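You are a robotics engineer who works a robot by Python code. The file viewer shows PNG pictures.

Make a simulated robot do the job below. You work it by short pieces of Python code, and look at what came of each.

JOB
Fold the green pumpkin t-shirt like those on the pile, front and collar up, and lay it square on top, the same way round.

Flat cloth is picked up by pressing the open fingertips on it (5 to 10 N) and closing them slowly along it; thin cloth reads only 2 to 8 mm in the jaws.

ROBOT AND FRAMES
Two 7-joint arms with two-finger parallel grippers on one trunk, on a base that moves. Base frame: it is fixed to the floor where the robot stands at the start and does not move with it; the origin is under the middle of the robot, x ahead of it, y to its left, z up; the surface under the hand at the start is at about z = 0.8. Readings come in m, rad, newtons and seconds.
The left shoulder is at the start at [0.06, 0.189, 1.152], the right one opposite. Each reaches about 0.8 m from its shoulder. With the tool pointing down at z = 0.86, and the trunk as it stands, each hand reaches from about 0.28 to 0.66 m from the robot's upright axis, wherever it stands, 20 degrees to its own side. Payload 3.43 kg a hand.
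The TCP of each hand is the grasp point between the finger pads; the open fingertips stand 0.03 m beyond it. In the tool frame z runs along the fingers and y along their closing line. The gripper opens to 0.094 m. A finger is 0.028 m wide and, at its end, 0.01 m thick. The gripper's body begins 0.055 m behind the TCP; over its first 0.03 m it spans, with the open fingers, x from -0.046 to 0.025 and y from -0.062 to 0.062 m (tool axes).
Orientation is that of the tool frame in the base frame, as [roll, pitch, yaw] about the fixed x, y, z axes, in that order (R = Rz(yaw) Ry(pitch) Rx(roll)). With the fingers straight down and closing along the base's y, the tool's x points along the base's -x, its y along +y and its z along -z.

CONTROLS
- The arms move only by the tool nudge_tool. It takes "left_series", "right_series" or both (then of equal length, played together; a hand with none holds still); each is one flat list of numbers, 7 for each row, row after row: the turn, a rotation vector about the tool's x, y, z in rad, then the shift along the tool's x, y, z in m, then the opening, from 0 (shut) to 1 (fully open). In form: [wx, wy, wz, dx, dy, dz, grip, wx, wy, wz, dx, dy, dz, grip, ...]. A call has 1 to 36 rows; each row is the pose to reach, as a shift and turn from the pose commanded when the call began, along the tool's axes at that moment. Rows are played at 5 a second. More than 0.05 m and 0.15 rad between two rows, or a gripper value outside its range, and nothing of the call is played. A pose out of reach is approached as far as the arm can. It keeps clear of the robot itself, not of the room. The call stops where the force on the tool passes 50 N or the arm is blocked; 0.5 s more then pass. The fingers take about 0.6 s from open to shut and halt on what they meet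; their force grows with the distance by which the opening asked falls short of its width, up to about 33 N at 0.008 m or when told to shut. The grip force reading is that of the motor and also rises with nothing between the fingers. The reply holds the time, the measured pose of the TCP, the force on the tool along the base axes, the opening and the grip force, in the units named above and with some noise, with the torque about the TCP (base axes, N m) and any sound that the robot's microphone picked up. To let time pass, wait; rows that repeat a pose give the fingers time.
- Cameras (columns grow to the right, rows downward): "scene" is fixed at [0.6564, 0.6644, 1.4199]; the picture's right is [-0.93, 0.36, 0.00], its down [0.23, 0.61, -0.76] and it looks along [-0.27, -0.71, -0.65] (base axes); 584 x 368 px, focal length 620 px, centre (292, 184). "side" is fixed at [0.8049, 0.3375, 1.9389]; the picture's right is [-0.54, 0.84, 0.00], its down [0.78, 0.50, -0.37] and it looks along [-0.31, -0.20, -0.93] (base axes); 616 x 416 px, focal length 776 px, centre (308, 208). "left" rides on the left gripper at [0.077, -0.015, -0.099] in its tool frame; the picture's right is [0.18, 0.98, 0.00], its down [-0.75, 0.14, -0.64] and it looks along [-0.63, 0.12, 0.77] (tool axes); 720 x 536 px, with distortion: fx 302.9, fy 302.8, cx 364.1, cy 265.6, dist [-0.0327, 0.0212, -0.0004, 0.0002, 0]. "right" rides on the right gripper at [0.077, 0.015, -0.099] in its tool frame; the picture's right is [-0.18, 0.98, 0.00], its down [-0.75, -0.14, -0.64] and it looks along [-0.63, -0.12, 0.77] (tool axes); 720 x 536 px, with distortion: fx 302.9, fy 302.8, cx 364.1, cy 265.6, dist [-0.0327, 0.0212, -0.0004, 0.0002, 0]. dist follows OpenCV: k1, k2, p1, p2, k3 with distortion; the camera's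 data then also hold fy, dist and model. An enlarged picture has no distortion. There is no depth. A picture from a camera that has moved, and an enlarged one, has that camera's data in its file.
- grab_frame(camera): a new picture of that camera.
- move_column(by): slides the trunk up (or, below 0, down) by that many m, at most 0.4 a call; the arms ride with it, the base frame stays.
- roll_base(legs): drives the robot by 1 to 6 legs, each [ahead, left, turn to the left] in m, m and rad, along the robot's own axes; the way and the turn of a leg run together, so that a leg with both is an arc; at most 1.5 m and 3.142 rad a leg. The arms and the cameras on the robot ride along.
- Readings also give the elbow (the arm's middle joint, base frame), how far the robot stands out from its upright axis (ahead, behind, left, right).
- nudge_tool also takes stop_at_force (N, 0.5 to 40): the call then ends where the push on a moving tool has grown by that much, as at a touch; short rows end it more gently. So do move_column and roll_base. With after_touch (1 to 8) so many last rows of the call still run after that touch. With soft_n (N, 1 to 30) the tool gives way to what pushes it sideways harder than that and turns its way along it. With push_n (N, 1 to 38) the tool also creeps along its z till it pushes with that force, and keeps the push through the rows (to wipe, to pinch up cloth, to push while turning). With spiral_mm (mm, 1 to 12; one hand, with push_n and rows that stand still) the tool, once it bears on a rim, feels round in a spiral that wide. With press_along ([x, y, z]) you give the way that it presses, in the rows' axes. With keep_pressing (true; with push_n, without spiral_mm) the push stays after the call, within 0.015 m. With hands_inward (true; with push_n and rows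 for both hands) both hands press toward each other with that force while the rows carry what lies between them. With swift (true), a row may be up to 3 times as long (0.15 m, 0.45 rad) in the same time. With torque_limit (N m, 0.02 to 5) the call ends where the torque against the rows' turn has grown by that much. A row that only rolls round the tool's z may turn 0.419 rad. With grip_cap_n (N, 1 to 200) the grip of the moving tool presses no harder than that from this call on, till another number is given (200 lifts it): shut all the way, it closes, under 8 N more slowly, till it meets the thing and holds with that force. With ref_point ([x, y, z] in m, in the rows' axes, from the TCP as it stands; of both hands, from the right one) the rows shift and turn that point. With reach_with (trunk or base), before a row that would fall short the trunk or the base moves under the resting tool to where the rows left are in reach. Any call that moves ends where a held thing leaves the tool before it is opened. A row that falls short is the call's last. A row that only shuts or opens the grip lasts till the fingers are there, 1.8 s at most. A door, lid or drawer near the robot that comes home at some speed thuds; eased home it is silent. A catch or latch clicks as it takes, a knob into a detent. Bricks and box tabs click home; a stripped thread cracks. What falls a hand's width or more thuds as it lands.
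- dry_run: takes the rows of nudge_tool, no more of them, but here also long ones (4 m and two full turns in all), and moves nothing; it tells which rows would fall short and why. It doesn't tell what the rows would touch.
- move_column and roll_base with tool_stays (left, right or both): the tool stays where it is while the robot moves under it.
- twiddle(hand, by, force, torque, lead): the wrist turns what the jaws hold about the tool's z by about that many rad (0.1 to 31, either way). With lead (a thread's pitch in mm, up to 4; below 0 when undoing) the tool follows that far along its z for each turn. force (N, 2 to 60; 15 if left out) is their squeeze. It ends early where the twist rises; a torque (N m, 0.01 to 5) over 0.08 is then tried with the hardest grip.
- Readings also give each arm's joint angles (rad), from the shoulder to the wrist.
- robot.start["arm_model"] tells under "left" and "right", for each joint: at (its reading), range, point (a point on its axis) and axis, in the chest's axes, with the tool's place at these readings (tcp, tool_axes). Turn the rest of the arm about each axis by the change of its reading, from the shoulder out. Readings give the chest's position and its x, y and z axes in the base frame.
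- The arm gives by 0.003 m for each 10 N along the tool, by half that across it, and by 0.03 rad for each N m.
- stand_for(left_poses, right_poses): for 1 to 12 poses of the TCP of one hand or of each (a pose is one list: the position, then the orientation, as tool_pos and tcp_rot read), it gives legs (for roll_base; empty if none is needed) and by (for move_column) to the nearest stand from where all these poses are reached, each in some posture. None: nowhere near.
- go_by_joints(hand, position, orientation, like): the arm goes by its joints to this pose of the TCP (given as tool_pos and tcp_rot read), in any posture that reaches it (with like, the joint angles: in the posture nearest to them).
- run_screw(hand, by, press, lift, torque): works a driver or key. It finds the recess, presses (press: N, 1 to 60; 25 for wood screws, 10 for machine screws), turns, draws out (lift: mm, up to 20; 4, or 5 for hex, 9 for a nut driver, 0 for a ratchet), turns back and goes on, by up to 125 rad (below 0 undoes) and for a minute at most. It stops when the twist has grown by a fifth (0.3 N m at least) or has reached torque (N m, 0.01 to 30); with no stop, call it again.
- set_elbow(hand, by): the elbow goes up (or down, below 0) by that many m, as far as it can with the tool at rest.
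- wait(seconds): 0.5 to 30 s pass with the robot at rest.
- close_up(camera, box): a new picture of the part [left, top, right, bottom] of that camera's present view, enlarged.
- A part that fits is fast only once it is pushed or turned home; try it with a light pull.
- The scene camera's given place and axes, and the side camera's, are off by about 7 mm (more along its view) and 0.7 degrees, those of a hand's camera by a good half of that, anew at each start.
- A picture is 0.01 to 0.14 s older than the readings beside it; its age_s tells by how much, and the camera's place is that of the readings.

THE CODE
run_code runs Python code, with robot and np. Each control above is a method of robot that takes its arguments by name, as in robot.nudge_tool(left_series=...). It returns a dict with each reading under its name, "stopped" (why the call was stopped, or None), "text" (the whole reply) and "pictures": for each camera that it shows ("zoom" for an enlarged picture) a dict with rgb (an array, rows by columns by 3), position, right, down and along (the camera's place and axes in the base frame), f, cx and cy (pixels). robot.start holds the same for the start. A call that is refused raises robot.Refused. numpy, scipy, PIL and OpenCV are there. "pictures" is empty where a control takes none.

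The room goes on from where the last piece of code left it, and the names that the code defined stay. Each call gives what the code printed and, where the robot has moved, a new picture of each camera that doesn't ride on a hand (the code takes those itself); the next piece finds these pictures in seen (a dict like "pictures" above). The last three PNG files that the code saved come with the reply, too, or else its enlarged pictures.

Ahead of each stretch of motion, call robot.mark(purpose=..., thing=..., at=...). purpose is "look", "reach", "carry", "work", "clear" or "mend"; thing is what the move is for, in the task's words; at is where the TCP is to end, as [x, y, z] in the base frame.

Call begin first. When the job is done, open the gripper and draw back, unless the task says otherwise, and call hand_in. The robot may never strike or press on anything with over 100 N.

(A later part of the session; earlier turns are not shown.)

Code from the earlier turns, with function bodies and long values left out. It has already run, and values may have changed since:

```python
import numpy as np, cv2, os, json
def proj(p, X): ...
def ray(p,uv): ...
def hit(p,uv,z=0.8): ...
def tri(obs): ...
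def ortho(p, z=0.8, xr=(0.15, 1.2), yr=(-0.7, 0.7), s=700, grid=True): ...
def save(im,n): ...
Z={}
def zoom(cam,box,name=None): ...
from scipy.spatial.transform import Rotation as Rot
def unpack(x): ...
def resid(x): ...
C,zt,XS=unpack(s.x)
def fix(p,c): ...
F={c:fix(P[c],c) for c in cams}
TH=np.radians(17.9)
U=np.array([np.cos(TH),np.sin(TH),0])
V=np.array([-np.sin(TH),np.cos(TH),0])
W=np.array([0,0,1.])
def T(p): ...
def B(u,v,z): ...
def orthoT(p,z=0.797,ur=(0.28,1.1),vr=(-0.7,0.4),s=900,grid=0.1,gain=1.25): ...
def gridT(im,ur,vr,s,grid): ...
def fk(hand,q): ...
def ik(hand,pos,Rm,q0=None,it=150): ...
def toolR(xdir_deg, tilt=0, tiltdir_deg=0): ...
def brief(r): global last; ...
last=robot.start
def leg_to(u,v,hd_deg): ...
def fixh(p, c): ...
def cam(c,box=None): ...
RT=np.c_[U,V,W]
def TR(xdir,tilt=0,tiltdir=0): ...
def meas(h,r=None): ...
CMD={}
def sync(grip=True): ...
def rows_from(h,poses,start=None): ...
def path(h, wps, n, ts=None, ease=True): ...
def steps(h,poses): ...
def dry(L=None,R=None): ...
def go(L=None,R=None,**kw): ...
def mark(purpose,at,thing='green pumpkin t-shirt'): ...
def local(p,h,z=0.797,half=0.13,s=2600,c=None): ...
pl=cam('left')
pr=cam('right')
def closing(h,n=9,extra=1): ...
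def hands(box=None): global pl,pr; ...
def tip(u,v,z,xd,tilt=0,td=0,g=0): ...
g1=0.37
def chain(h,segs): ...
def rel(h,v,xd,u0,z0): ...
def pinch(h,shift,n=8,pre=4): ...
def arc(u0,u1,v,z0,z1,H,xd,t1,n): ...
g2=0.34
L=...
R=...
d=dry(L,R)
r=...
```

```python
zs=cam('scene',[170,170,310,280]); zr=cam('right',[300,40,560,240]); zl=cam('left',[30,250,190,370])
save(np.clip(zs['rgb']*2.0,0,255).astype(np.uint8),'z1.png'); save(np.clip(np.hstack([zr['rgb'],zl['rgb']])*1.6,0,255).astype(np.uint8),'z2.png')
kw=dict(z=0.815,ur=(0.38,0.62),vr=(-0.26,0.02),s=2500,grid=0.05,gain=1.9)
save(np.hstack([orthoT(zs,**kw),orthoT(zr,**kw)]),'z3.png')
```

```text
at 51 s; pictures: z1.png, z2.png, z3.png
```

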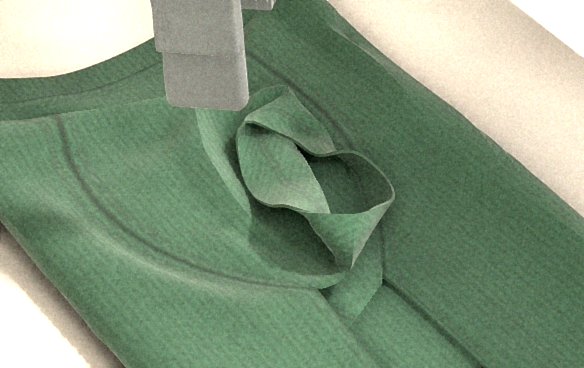

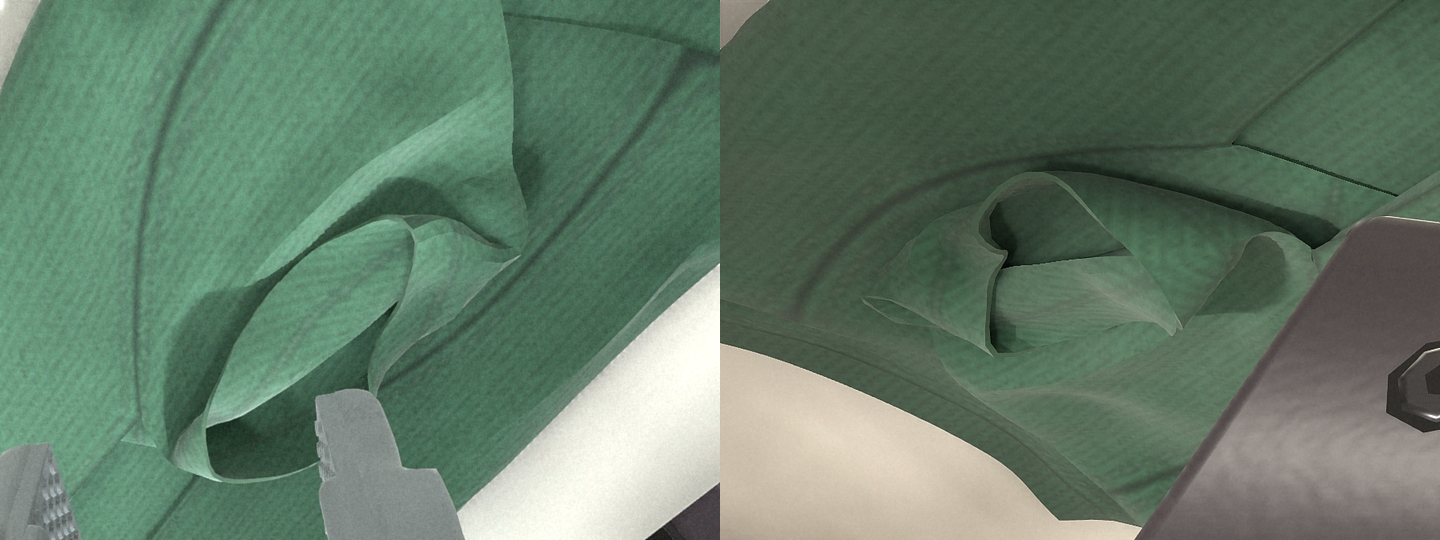

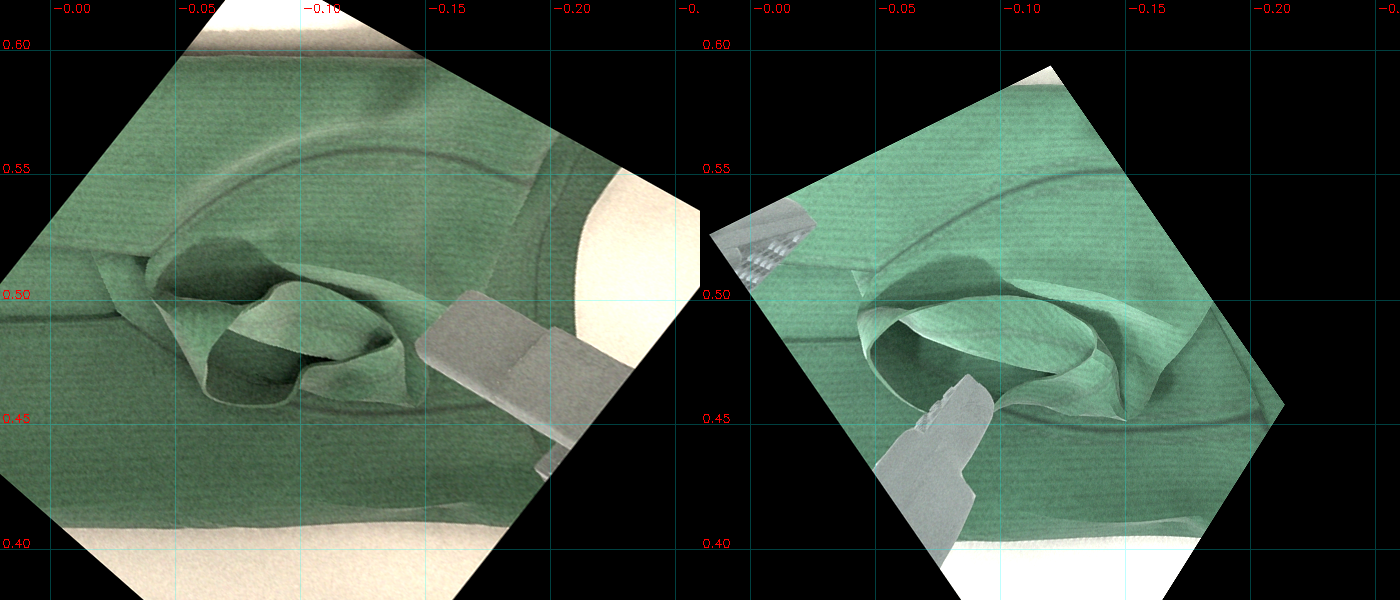

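```python
for n,o in {'tip':[(zs,(287,87)),(zr,(522,255)),(zl,(143,300))],'corner':[(zs,(328,213)),(zr,(205,428)),(zl,(458,330))],'seam/shoulder':[(zs,(60,117)),(zl,(283,492))],'first pit':[(zs,(383,279)),(zl,(512,144))]}.items():
    X,res=tri(o); print(n,T(X).round(3),np.round(res,3))
gs=0.52
R=chain('right',[([tip(0.535,-0.118,0.85,-30,g=gs),tip(0.528,-0.120,0.818,-30,g=gs)],6,{}),
                 ([tip(0.48,-0.095,0.8155,-30,g=gs),tip(0.428,-0.068,0.8155,-30,g=gs)],10,dict(ease=False)),
                 ([tip(0.425,-0.062,0.84,-30,g=gs),tip(0.50,0.0,0.91,-30,g=gs)],6,{})])
print(steps('right',R)); d=dry(None,R)
```

```text
tip [ 0.456 -0.149  0.819] [0.006 0.003 0.004]
corner [ 0.5   -0.064  0.835] [0.007 0.004 0.006]
seam/shoulder [ 0.529 -0.213  0.809] [0.015 0.015]
first pit [ 0.484 -0.041  0.804] [0.004 0.004]
(np.float64(0.031), 0.076)
every row is in reach
at 51 s; pictures: scene, side
```

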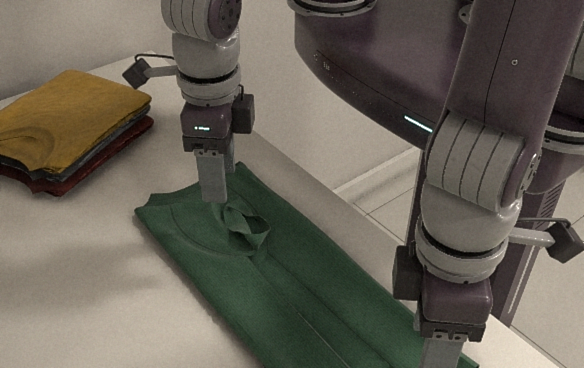

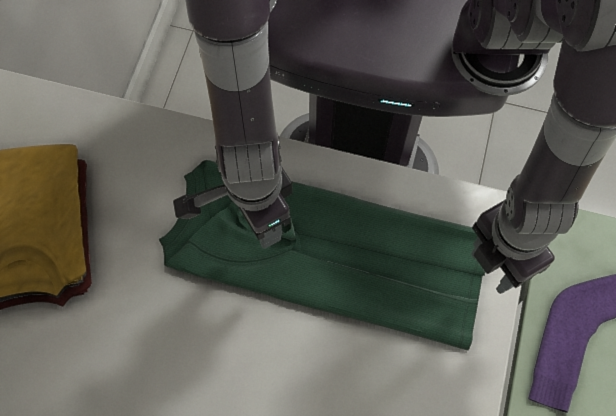

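```python
def resync():
    for h in('left','right'):
        p,Rm,g=meas(h); CMD[h]=(p,CMD[h][1],CMD[h][2])
resync()
R=chain('right',[([tip(0.536,-0.118,0.85,-30,g=gs),tip(0.531,-0.121,0.816,-30,g=gs)],6,{}),
                 ([tip(0.485,-0.097,0.813,-30,g=gs),tip(0.452,-0.08,0.813,-30,g=gs),tip(0.436,-0.072,0.818,-30,g=gs)],10,dict(ease=False)),
                 ([tip(0.432,-0.064,0.845,-30,g=gs),tip(0.53,0.06,0.91,-30,g=gs)],7,{})])
print(steps('right',R))
mark('mend',R[15][0],'sleeve of the green pumpkin t-shirt')
r=go(None,R)
hands()
zs=cam('scene',[120,140,330,300]); save(np.clip(zs['rgb']*2.0,0,255).astype(np.uint8),'z2.png')
save(orthoT(cam('side'),z=0.805,ur=(0.3,0.9),vr=(-0.45,0.35),s=1300,grid=0.05,gain=1.6),'z3.png')
```

```text
(np.float64(0.038), 0.078)
stopped: None t 55.9
left T [0.4984 0.24   0.947 ] rot [3.14, 0.0, 2.667] F [0.2, 0.0, 0.1] open 0.0471 gf 0.1 q [0.25, 0.574, -0.143, 2.546, -0.005, 0.161, -1.023]
right T [0.5294 0.0592 0.9405] rot [-3.142, -0.003, -0.215] F [0.0, 0.2, 0.1] open 0.0494 gf 0.1 q [-0.742, 0.641, 0.129, 1.88, -0.007, 0.49, -1.874]
base T [ 0.1811 -0.0126] hd -0.37 chest z 1.1504
right off target [-0.0006 -0.0008  0.0005] rot [-0.11 -0.14 -0.22]
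at 56 s; pictures: scene, side, z1.png, z2.png, z3.png
```

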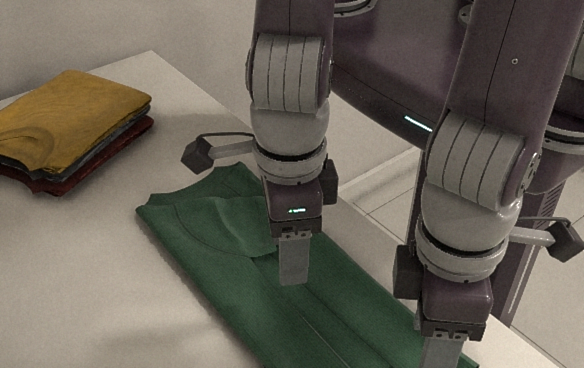

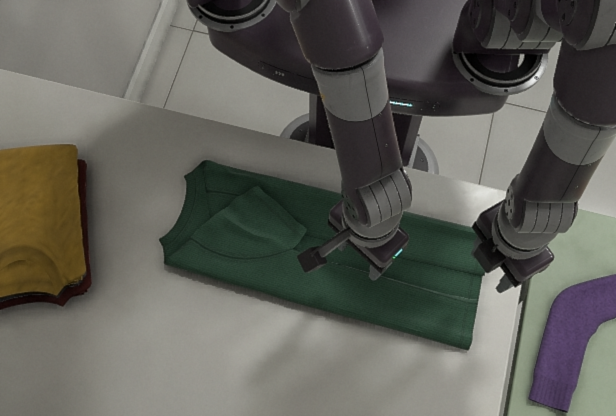

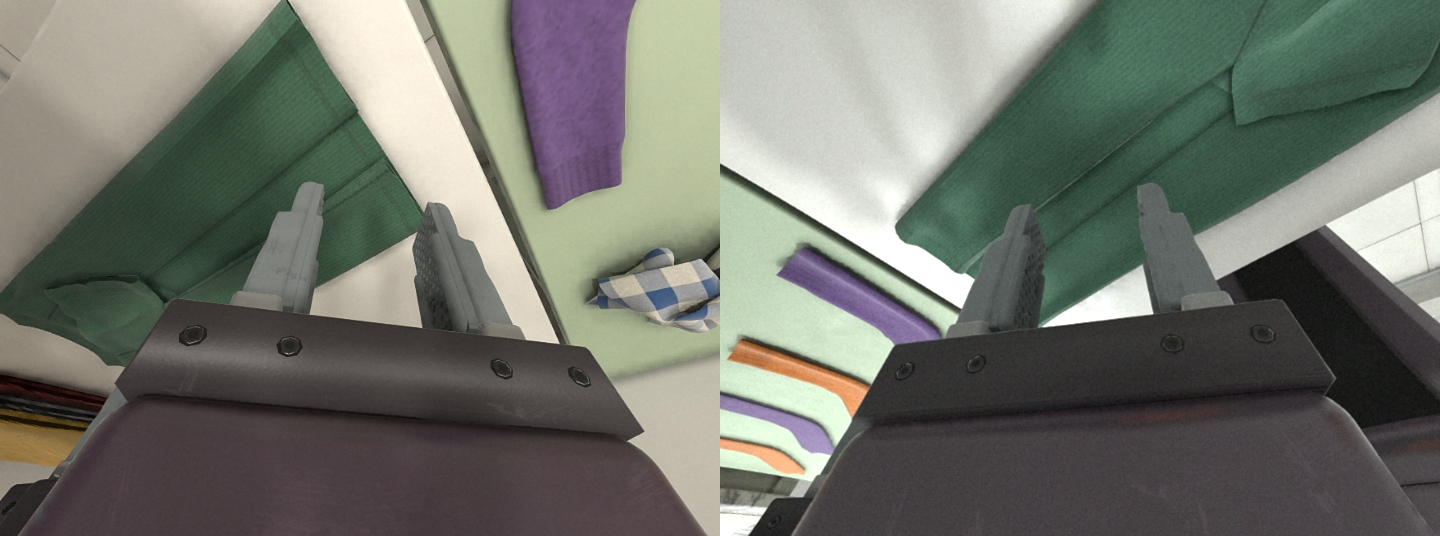

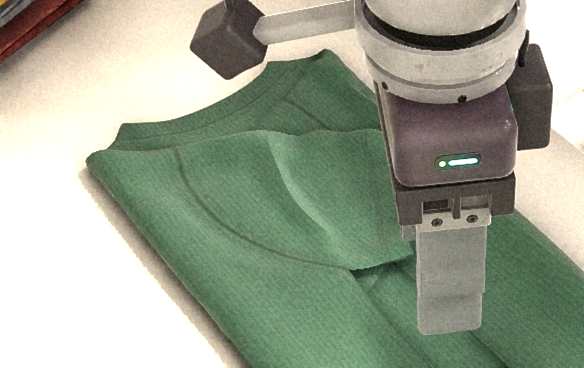

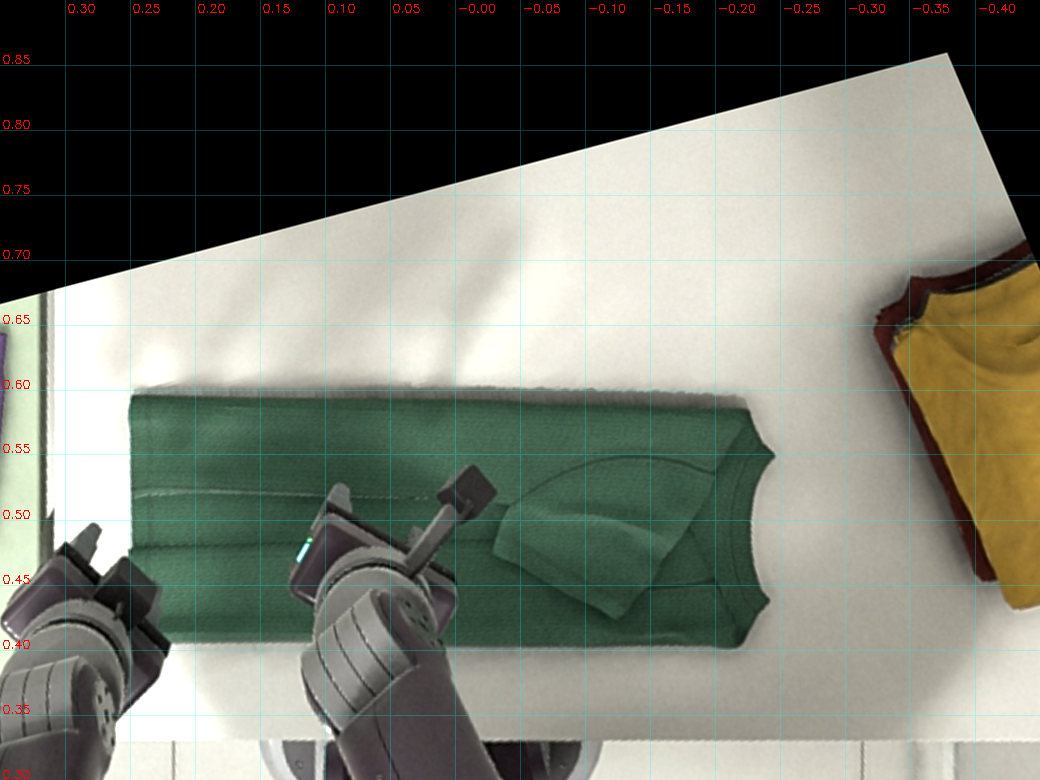

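```python
def vz_profile(p,u_range,name):
    # picture resampled on the floor plane, for lines that run along u
    return orthoT(p,z=0.0,ur=u_range,vr=(-0.95,-0.45),s=1000,grid=0.05,gain=1.7)
a=vz_profile(F['side'],(-0.4,0.3),'side'); b=vz_profile(F['scene'],(-0.4,0.3),'scene'); c=vz_profile(fix(Z['c'],'right'),(-0.4,0.3),'r')
save(np.hstack([a,b,c]),'z1.png')
for c in('side','scene','right'): print(c,T(F[c]['position']).round(3))
```

```text
side [0.872 0.074 1.942]
scene [0.825 0.429 1.419]
right [ 0.263 -0.07   1.14 ]
at 56 s; pictures: z1.png
```

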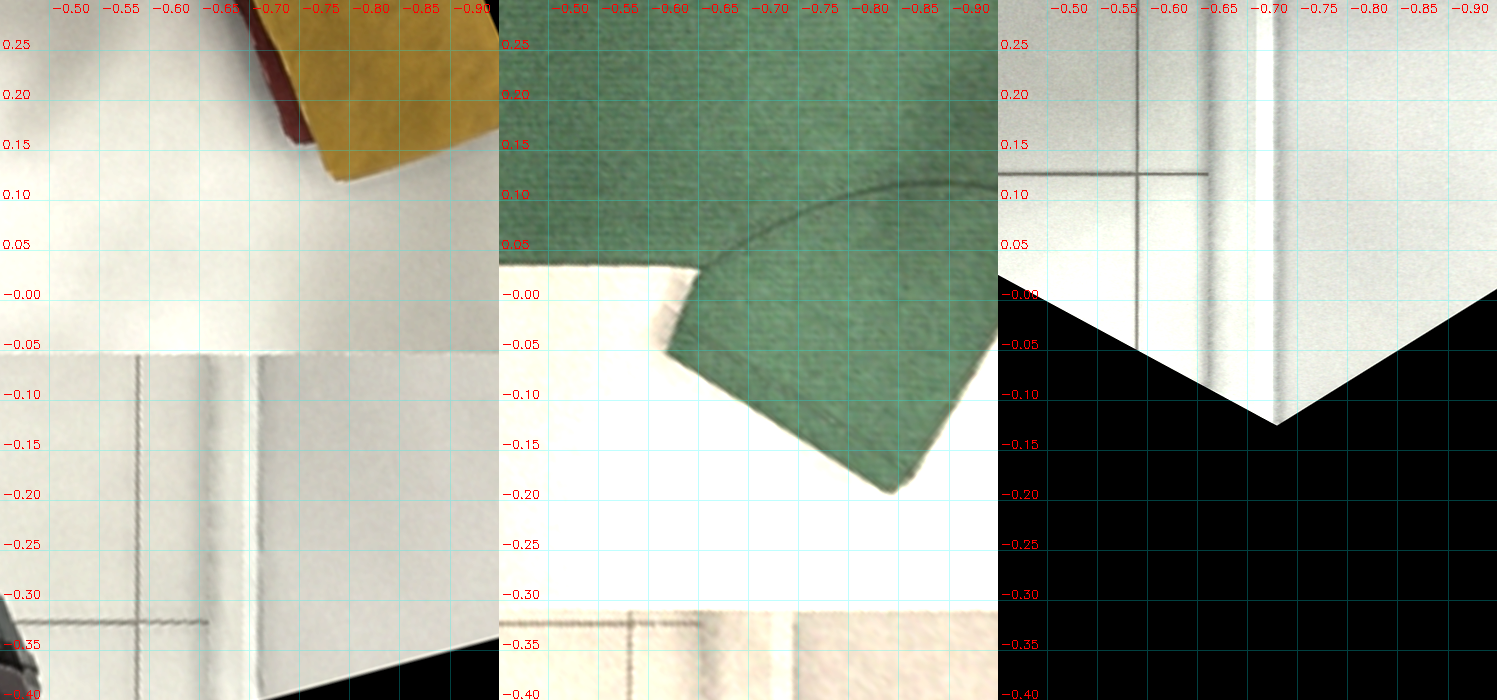

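```python
def Rz(a): return Rot.from_euler('z',a).as_matrix()
def asif(poses,stand):
    x,y,h=last['robot x, y, heading']; o=B(stand[0],stand[1],0); M=Rz(h-(TH+np.radians(stand[2])))
    return [(np.array([x,y,0])+M@(p-o),M@Rm,g) for p,Rm,g in poses]
uN,uFar=0.428,0.568
def both(v,z,g=0.5,tilt=0): return tip(uN,v,z,180,tilt,90,g),tip(uFar,v,z,0,tilt,90,g)
S1=(0.104,-0.066,30); S2=(0.104,-0.296,30); S3=(0.09,-0.335,0)
def on_pile(s,z,tilt=0,lean=0,g=0,half=0.07,lat=0,hd=22):
    a=np.radians(hd); ax=np.array([np.cos(a),np.sin(a)]); l=np.array([-ax[1],ax[0]]); c=np.array([0.481,-0.496])+s*ax+lat*l
    out=[]
    for sg,xd in((1,hd+90),(-1,hd-90)):
        q=c+sg*half*l; Rm=Rot.from_rotvec(B(ax[0],ax[1],0)*np.radians(-lean)).as_matrix()@TR(xd,tilt,hd)
        out.append((B(q[0],q[1],z)-0.03*Rm[:,2],Rm,g))
    return out
seqs=[('hem',S1,[both(0.225,0.88),both(0.225,0.805),both(0.11,0.94)]),
      ('fold end',S2,[both(-0.12,0.94),both(-0.21,0.82),both(-0.24,0.83),both(-0.1,0.88),both(-0.01,0.81),both(-0.05,1.0),both(-0.08,1.13,tilt=0)]),
      ('pile',S3,[on_pile(0.27,1.11,30),on_pile(0.14,0.98,20,6),on_pile(0.02,0.87,8,12),on_pile(0.0,0.95,5,12)])]
accL=[];accR=[]
print('lean check: finger dir',(RT.T@on_pile(0,0.9,0,12)[1][1][:,2]).round(2))
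for n,S,q in seqs:
    accL+=asif([a for a,b in q],S); accR+=asif([b for a,b in q],S)
    print('---',n,len(accL)); 
    try: dry(accL,accR)
    except robot.Refused as e: print(e)
```

```text
lean check: finger dir [ 0.08 -0.19 -0.98]
--- hem 3
every row is in reach
--- fold end 10
left hand would fall short: row 10 (row 10: joint 6 at its end (1 is at the shoulder); short by 0.046 m and 0.0 rad; no clear posture reaches the last pose from here; it does with the base -0.1 m ahead and 0.0 to the left and the trunk moved by 0.15; it does with the tool turned by [-0.506, 0.122, 0.0] rad about the base axes; with reach_with the robot looks for a place from which the rows are in reach)
right hand would fall short: row 9, 10 (row 9: joint 6 at its end (1 is at the shoulder); short by 0.013 m and 0.0 rad; the last pose is in reach with the trunk moved by 0.15 m; with reach_with the robot looks for a place from which the rows are in reach)
--- pile 14
left hand would fall short: row 10, 11 (row 10: joint 6 at its end (1 is at the shoulder); short by 0.046 m and 0.0 rad; no clear posture reaches the last pose from here; it does with the base 0.1 m ahead and 0.0 to the left and the trunk moved by 0.15; it does with the tool turned by [-0.017, -0.262, 0.017] rad about the base axes; with reach_with the robot looks for a place from which the rows are in reach)
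right hand would fall short: row 9, 10, 11 (row 9: joint 6 at its end (1 is at the shoulder); short by 0.013 m and 0.0 rad; another posture of the arm reaches the last pose; with reach_with the robot looks for a place from which the rows are in reach)
at 56 s; pictures: scene, side
```

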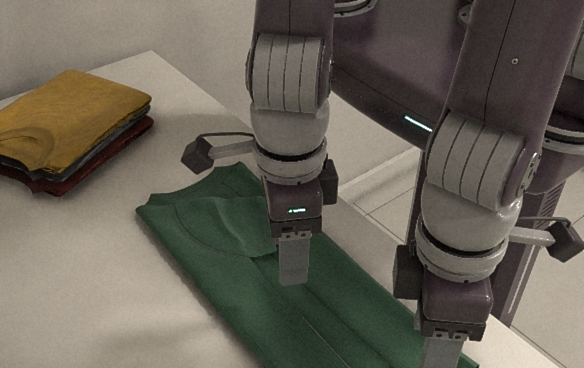

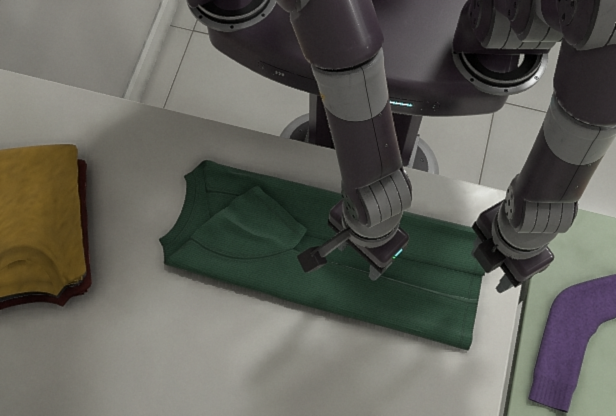

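```python
def low(q,dz): return [tuple((p-dz*W,Rm,g) for p,Rm,g in pr_) for pr_ in q]
seqs=[('hem',S1,[both(0.225,0.88),both(0.225,0.805),both(0.11,0.94)]),
      ('fold end',S2,[both(-0.12,0.94),both(-0.21,0.82,tilt=15),both(-0.24,0.83),both(-0.1,0.88),both(-0.01,0.81),both(-0.09,0.96,tilt=5)]),
      ('pile',S3,low([on_pile(0.27,1.115,25),on_pile(0.14,0.98,20,6),on_pile(0.02,0.87,10,12),on_pile(0.0,0.95,5,12)],0.15))]
accL=[];accR=[]
for n,S,q in seqs:
    accL+=asif([a for a,b in q],S); accR+=asif([b for a,b in q],S)
    print('---',n,len(accL)); 
    try: dry(accL,accR)
    except robot.Refused as e: print(e)
def segd(a,b,c,d):
    t=np.linspace(0,1,15)[:,None]; A=a+(b-a)*t; Bq=c+(d-c)*t
    return np.linalg.norm(A[:,None]-Bq[None],axis=2).min()
ch=np.array(last['chest position']); CA=np.array(last['chest axes']).T
qL=last['left_joint angles']; qR=last['right_joint angles']
for i,(a,b) in enumerate(zip(accL,accR)):
    qL,e1=ik('left',CA.T@(a[0]-ch),CA.T@a[1],qL); qR,e2=ik('right',CA.T@(b[0]-ch),CA.T@b[1],qR)
    tl,_,pa,_=fk('left',qL); tr,_,pb,_=fk('right',qR)
    sa=[(pa[3],pa[5]),(pa[5],tl)]; sb=[(pb[3],pb[5]),(pb[5],tr)]
    print(i+1,round(e1,3),round(e2,3),[round(segd(*x,*y),3) for x in sa for y in sb])
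```

```text
--- hem 3
every row is in reach
--- fold end 9
every row is in reach
--- pile 13
every row is in reach
1 0.0 0.0 [np.float64(0.121), np.float64(0.14), np.float64(0.121), np.float64(0.14)]
2 0.0 0.0 [np.float64(0.123), np.float64(0.14), np.float64(0.123), np.float64(0.14)]
3 0.0 0.0 [np.float64(0.119), np.float64(0.14), np.float64(0.119), np.float64(0.14)]
4 0.0 0.0 [np.float64(0.119), np.float64(0.14), np.float64(0.119), np.float64(0.14)]
5 0.0 0.005 [np.float64(0.103), np.float64(0.14), np.float64(0.11), np.float64(0.14)]
6 0.0 0.0 [np.float64(0.106), np.float64(0.14), np.float64(0.11), np.float64(0.14)]
7 0.0 0.0 [np.float64(0.111), np.float64(0.14), np.float64(0.111), np.float64(0.14)]
8 0.0 0.0 [np.float64(0.119), np.float64(0.14), np.float64(0.119), np.float64(0.14)]
9 0.0 0.0 [np.float64(0.11), np.float64(0.14), np.float64(0.11), np.float64(0.14)]
10 0.0 0.0 [np.float64(0.133), np.float64(0.14), np.float64(0.133), np.float64(0.14)]
11 0.0 0.0 [np.float64(0.136), np.float64(0.14), np.float64(0.136), np.float64(0.139)]
12 0.0 0.0 [np.float64(0.138), np.float64(0.14), np.float64(0.137), np.float64(0.137)]
13 0.0 0.0 [np.float64(0.137), np.float64(0.14), np.float64(0.137), np.float64(0.137)]
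at 56 s; pictures: scene, side
```

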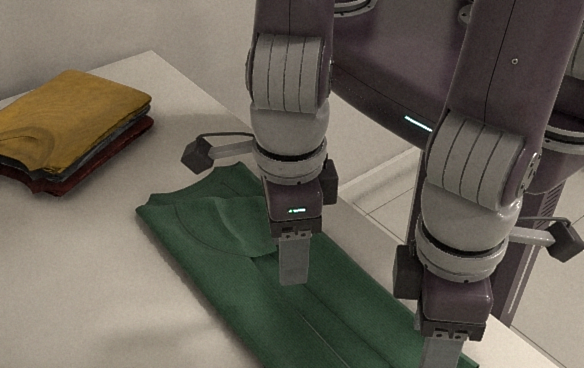

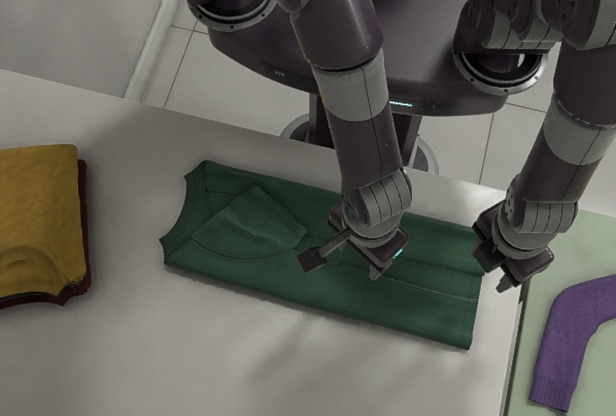

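```python
def drive(u,v,hd):
    x0,y0,h0=last['robot x, y, heading']
    r=robot.roll_base(legs=[leg_to(u,v,hd)]); brief(r)
    x1,y1,h1=r['robot x, y, heading']; M=Rz(h1-h0)
    for h in('left','right'):
        p,Rm,g=meas(h); Rc=M@CMD[h][1]
        CMD[h]=(p,Rot.from_matrix([Rc,Rm]).mean().as_matrix(),CMD[h][2])
    return r
g3=0.5
mark('reach',B(uN,0.221,0.836))
r=drive(*S1)
if not r['stopped']:
    L=path('left',[tip(0.40,0.235,0.865,178,g=g3),tip(0.431,0.221,0.826,180,g=g3)],13,ts=[0.7,1])
    R=path('right',[tip(0.54,0.21,0.865,0,g=g3),tip(0.571,0.221,0.826,0,g=g3)],13,ts=[0.7,1])
    print(steps('left',L),steps('right',R)); d=dry(L,R)
    if 'every row' in d['text']:
        r=go(L,R)
        hands(); save(np.hstack([local(pl,'left',z=0.806,half=0.1,s=3400),local(pr,'right',z=0.806,half=0.1,s=3400)]),'z2.png')
```

```text
stopped: None t 58.0
left T [0.25   0.3135 0.9462] rot [3.142, 0.0, -3.085] F [0.1, 0.1, -0.2] open 0.0471 gf 0.1 q [0.25, 0.576, -0.143, 2.545, -0.003, 0.162, -1.025]
right T [0.3676 0.1735 0.9395] rot [-3.141, -0.004, 0.316] F [0.0, 0.1, 0.1] open 0.0494 gf 0.1 q [-0.744, 0.641, 0.129, 1.88, -0.007, 0.489, -1.873]
base T [ 0.1046 -0.0671] hd 29.88 chest z 1.1505
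(np.float64(0.024), 0.031) (np.float64(0.025), 0.001)
every row is in reach
stopped: None t 61.0
left T [0.431  0.2194 0.8564] rot [3.14, 0.001, -2.833] F [-0.1, 0.3, 0.2] open 0.0471 gf 0.0 q [-0.283, 0.99, -0.131, 2.023, -0.01, 0.255, -0.232]
right T [0.5708 0.2194 0.8571] rot [-3.14, -0.004, 0.316] F [-0.2, 0.1, 0.1] open 0.0465 gf 0.1 q [-0.396, 1.213, -0.003, 1.148, -0.003, 0.78, -2.225]
base T [ 0.1047 -0.067 ] hd 29.88 chest z 1.1504
left off target [-0.     -0.0016  0.0004] rot [ 0.09 -0.06 -0.22]
right off target [-0.0002 -0.0016  0.0011] rot [ 0.09 -0.23  0.21]
at 61 s; pictures: scene, side, z1.png, z2.png
```

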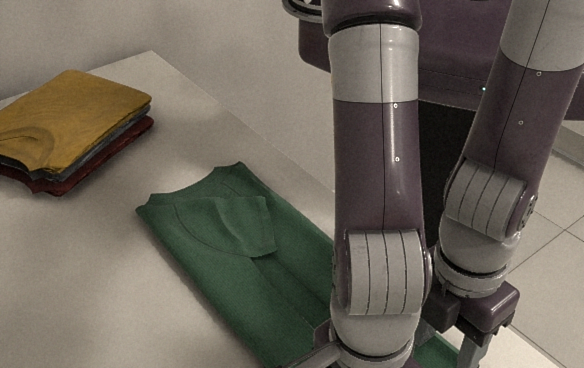

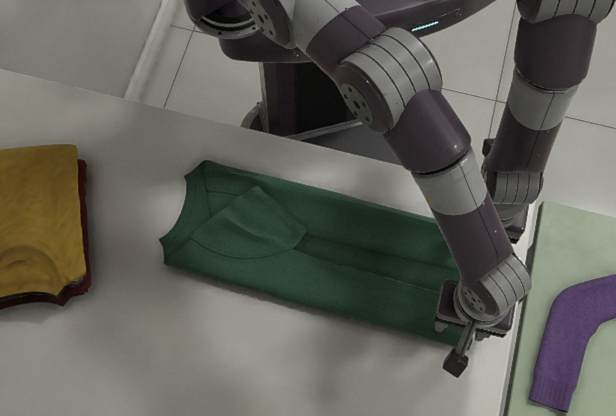

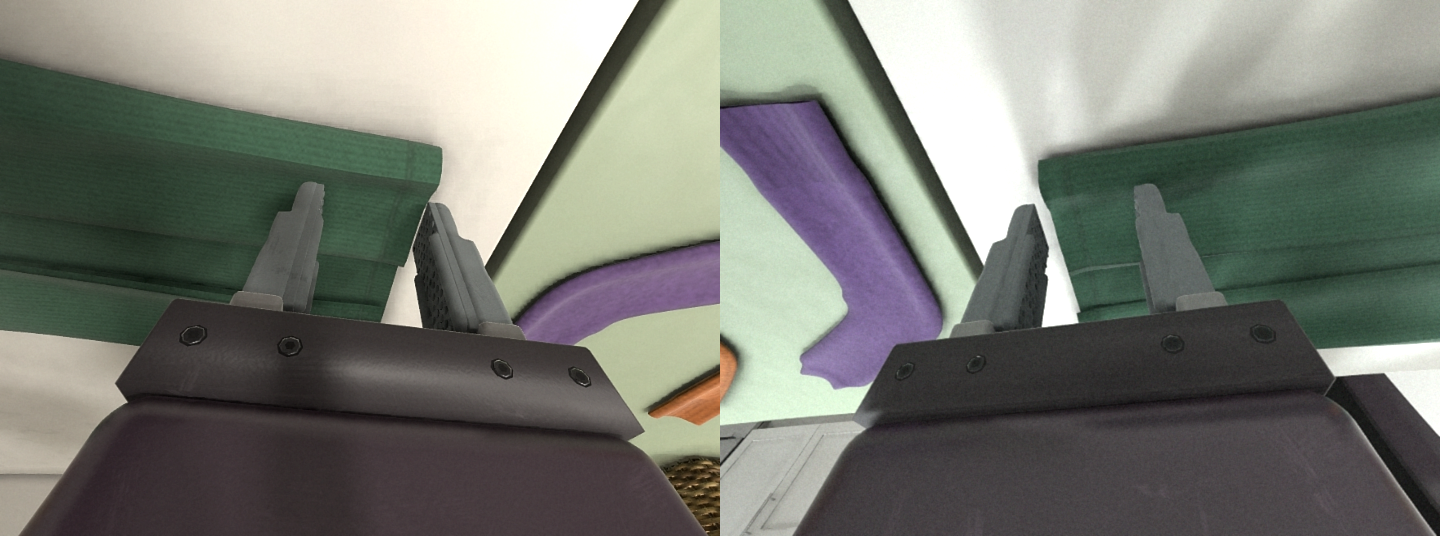

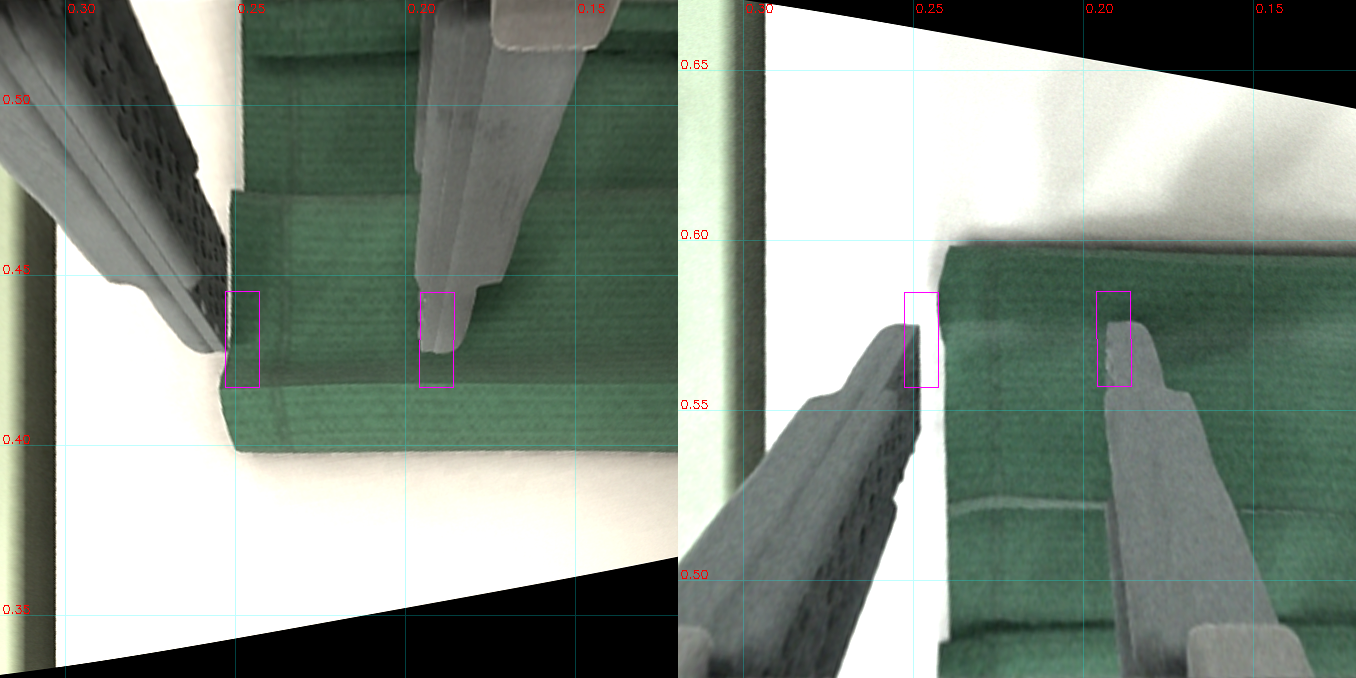

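```python
resync()
L=path('left',[tip(0.426,0.2175,0.818,180,g=g3),tip(0.426,0.2175,0.809,180,g=g3)],3,ts=[0.6,1],ease=False)
R=path('right',[tip(0.570,0.2105,0.818,0,g=g3),tip(0.570,0.2105,0.809,0,g=g3)],3,ts=[0.6,1],ease=False)
r=go(L,R)
r=go([CMD['left']]*3,[CMD['right']]*3,push_n=8)
hands([240,110,500,300])
if min(r['left_contact_force'][2],r['right_contact_force'][2])>5:
    save(np.hstack([pl['rgb'],pr['rgb']]),'z3.png')
    mark('work',CMD['left'][0]-0.017*V)
    r=go(pinch('left',-0.018*V,n=10,pre=0),pinch('right',-0.018*V,n=10,pre=0),push_n=8)
    hands([240,110,500,300]); hands()
```

```text
stopped: None t 62.1
left T [0.4261 0.2179 0.8393] rot [3.14, 0.001, -2.833] F [0.1, 0.3, 0.0] open 0.0471 gf 0.2 q [-0.283, 1.025, -0.11, 2.014, -0.01, 0.208, -0.232]
right T [0.5698 0.2103 0.8387] rot [-3.14, -0.004, 0.316] F [-0.1, 0.0, 0.3] open 0.0465 gf 0.0 q [-0.386, 1.225, 0.019, 1.164, -0.003, 0.728, -2.234]
base T [ 0.1047 -0.067 ] hd 29.88 chest z 1.1504
left off target [0.0001 0.0004 0.0003] rot [ 0.09 -0.06 -0.22]
right off target [-0.0002 -0.0002 -0.0003] rot [ 0.09 -0.23  0.21]
stopped: None t 63.0
left T [0.4257 0.2179 0.8345] rot [3.138, 0.003, -2.833] F [-0.6, 1.2, 7.6] open 0.0473 gf 0.2 q [-0.284, 1.038, -0.105, 2.004, -0.017, 0.199, -0.223]
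right T [0.57   0.2108 0.8327] rot [-3.138, -0.005, 0.316] F [-0.2, 0.3, 3.1] open 0.0465 gf 0.1 q [-0.386, 1.243, 0.021, 1.148, -0.002, 0.723, -2.234]
base T [ 0.1047 -0.067 ] hd 29.88 chest z 1.1508
left off target [-0.0003  0.0004 -0.0045] rot [ 0.21 -0.17 -0.22]
right off target [-0.      0.0003 -0.0063] rot [ 0.21 -0.29  0.21]
at 63 s; pictures: scene, side, z2.png
```

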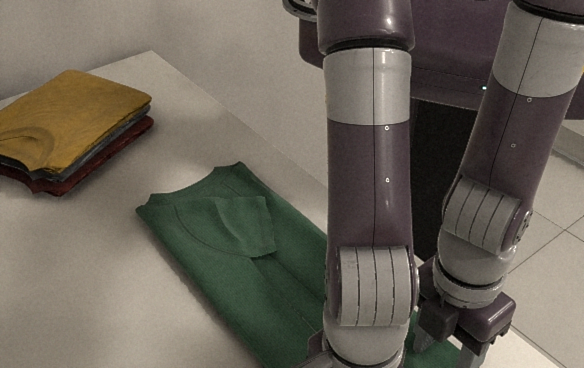

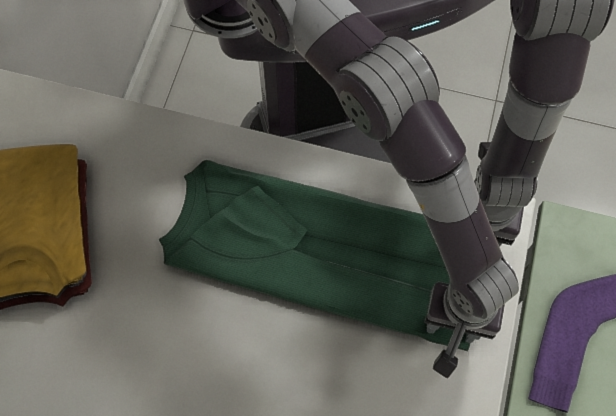

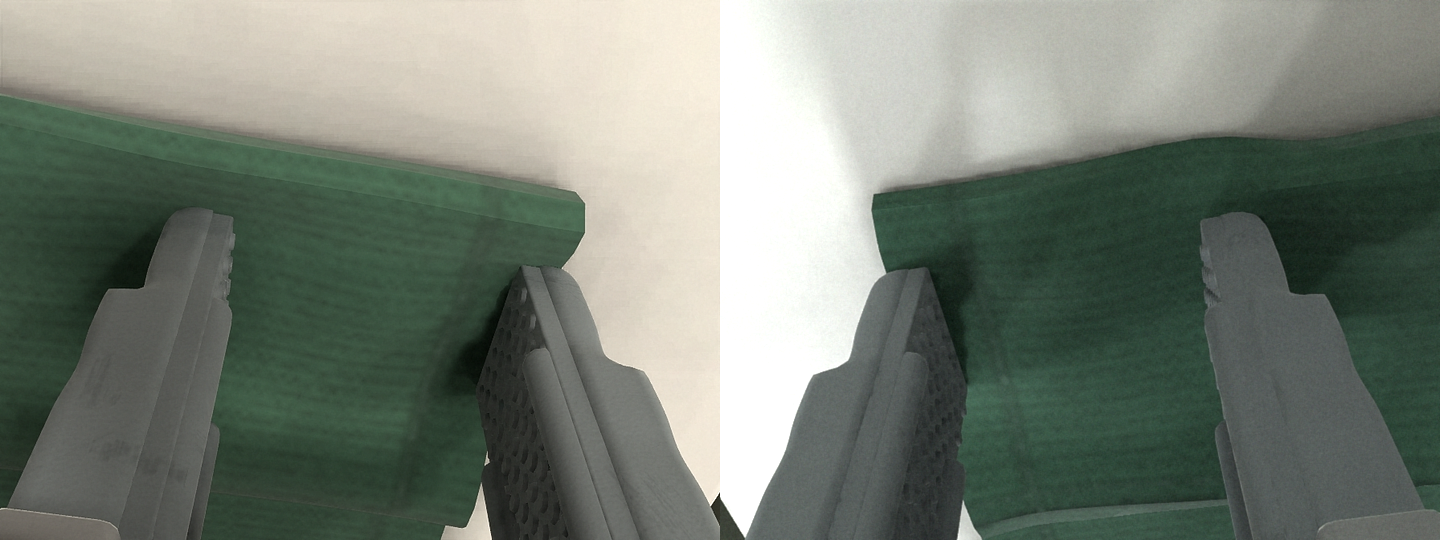

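```python
mark('work',CMD['left'][0]-0.017*V)
r=go(pinch('left',-0.018*V,n=10,pre=3),pinch('right',-0.018*V,n=10,pre=3),push_n=8)
hands([240,110,500,300]); hands()
```

```text
stopped: None t 66.2
left T [0.4263 0.2008 0.8345] rot [3.136, 0.002, -2.829] F [0.3, 1.5, 7.8] open 0.0086 gf 12.8 q [-0.33, 1.031, -0.098, 2.009, -0.026, 0.194, -0.169]
right T [0.5708 0.1941 0.8318] rot [-3.131, -0.003, 0.307] F [-1.6, 2.2, 8.6] open 0.006 gf 9.4 q [-0.361, 1.192, 0.052, 1.222, 0.007, 0.661, -2.258]
base T [ 0.1047 -0.067 ] hd 29.88 chest z 1.1506
left off target [0.0006 0.0009 0.    ] rot [ 0.32 -0.11  0.01]
right off target [ 0.0008  0.0012 -0.0009] rot [ 0.61 -0.17 -0.31]
at 66 s; pictures: scene, side, z2.png, z1.png
```

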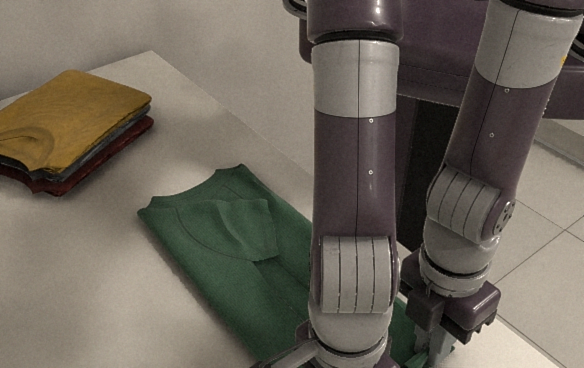

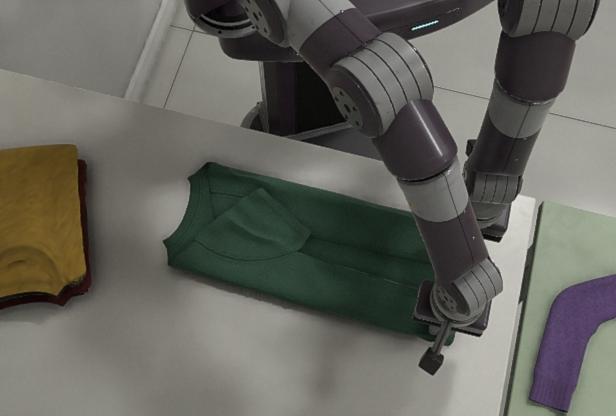

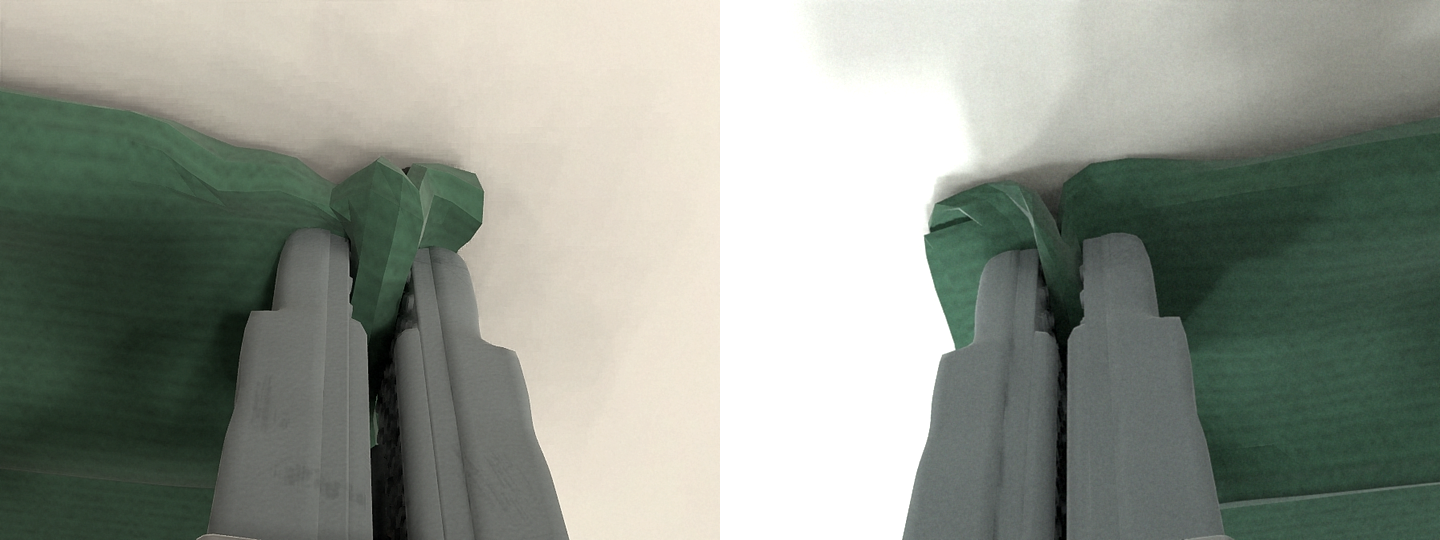

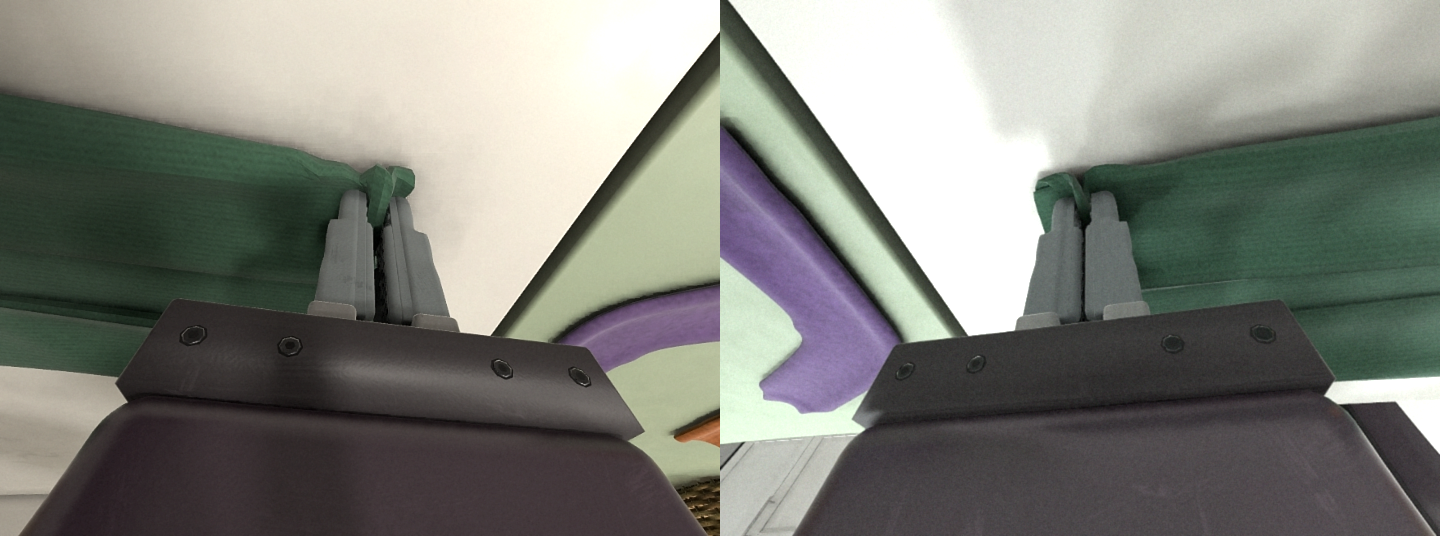

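```python
L=path('left',[tip(0.426,0.193,0.83,180),tip(0.426,0.13,0.92,180)],8,ts=[0.3,1])
R=path('right',[tip(0.571,0.186,0.828,0),tip(0.571,0.124,0.918,0)],8,ts=[0.3,1])
mark('work',B(0.426,-0.168,0.855))
r=go(L,R)
hands([160,40,580,320]); hands()
```

```text
stopped: None t 68.8
left T [0.426  0.1284 0.9473] rot [3.138, 0.0, -2.829] F [0.3, 0.1, -0.2] open 0.0086 gf 11.9 q [-0.525, 0.721, -0.152, 2.143, -0.012, 0.428, 0.012]
right T [0.5698 0.122  0.9444] rot [-3.135, 0.0, 0.307] F [-0.2, 0.1, 0.0] open 0.0047 gf 33.3 q [-0.264, 0.773, 0.101, 1.59, 0.007, 0.67, -2.356]
base T [ 0.1047 -0.067 ] hd 29.88 chest z 1.1506
left off target [-0.     -0.0016 -0.0027] rot [0.21 0.   0.01]
right off target [-0.0012 -0.002  -0.0036] rot [ 0.38 -0.   -0.31]
at 69 s; pictures: scene, side, z2.png, z1.png
```

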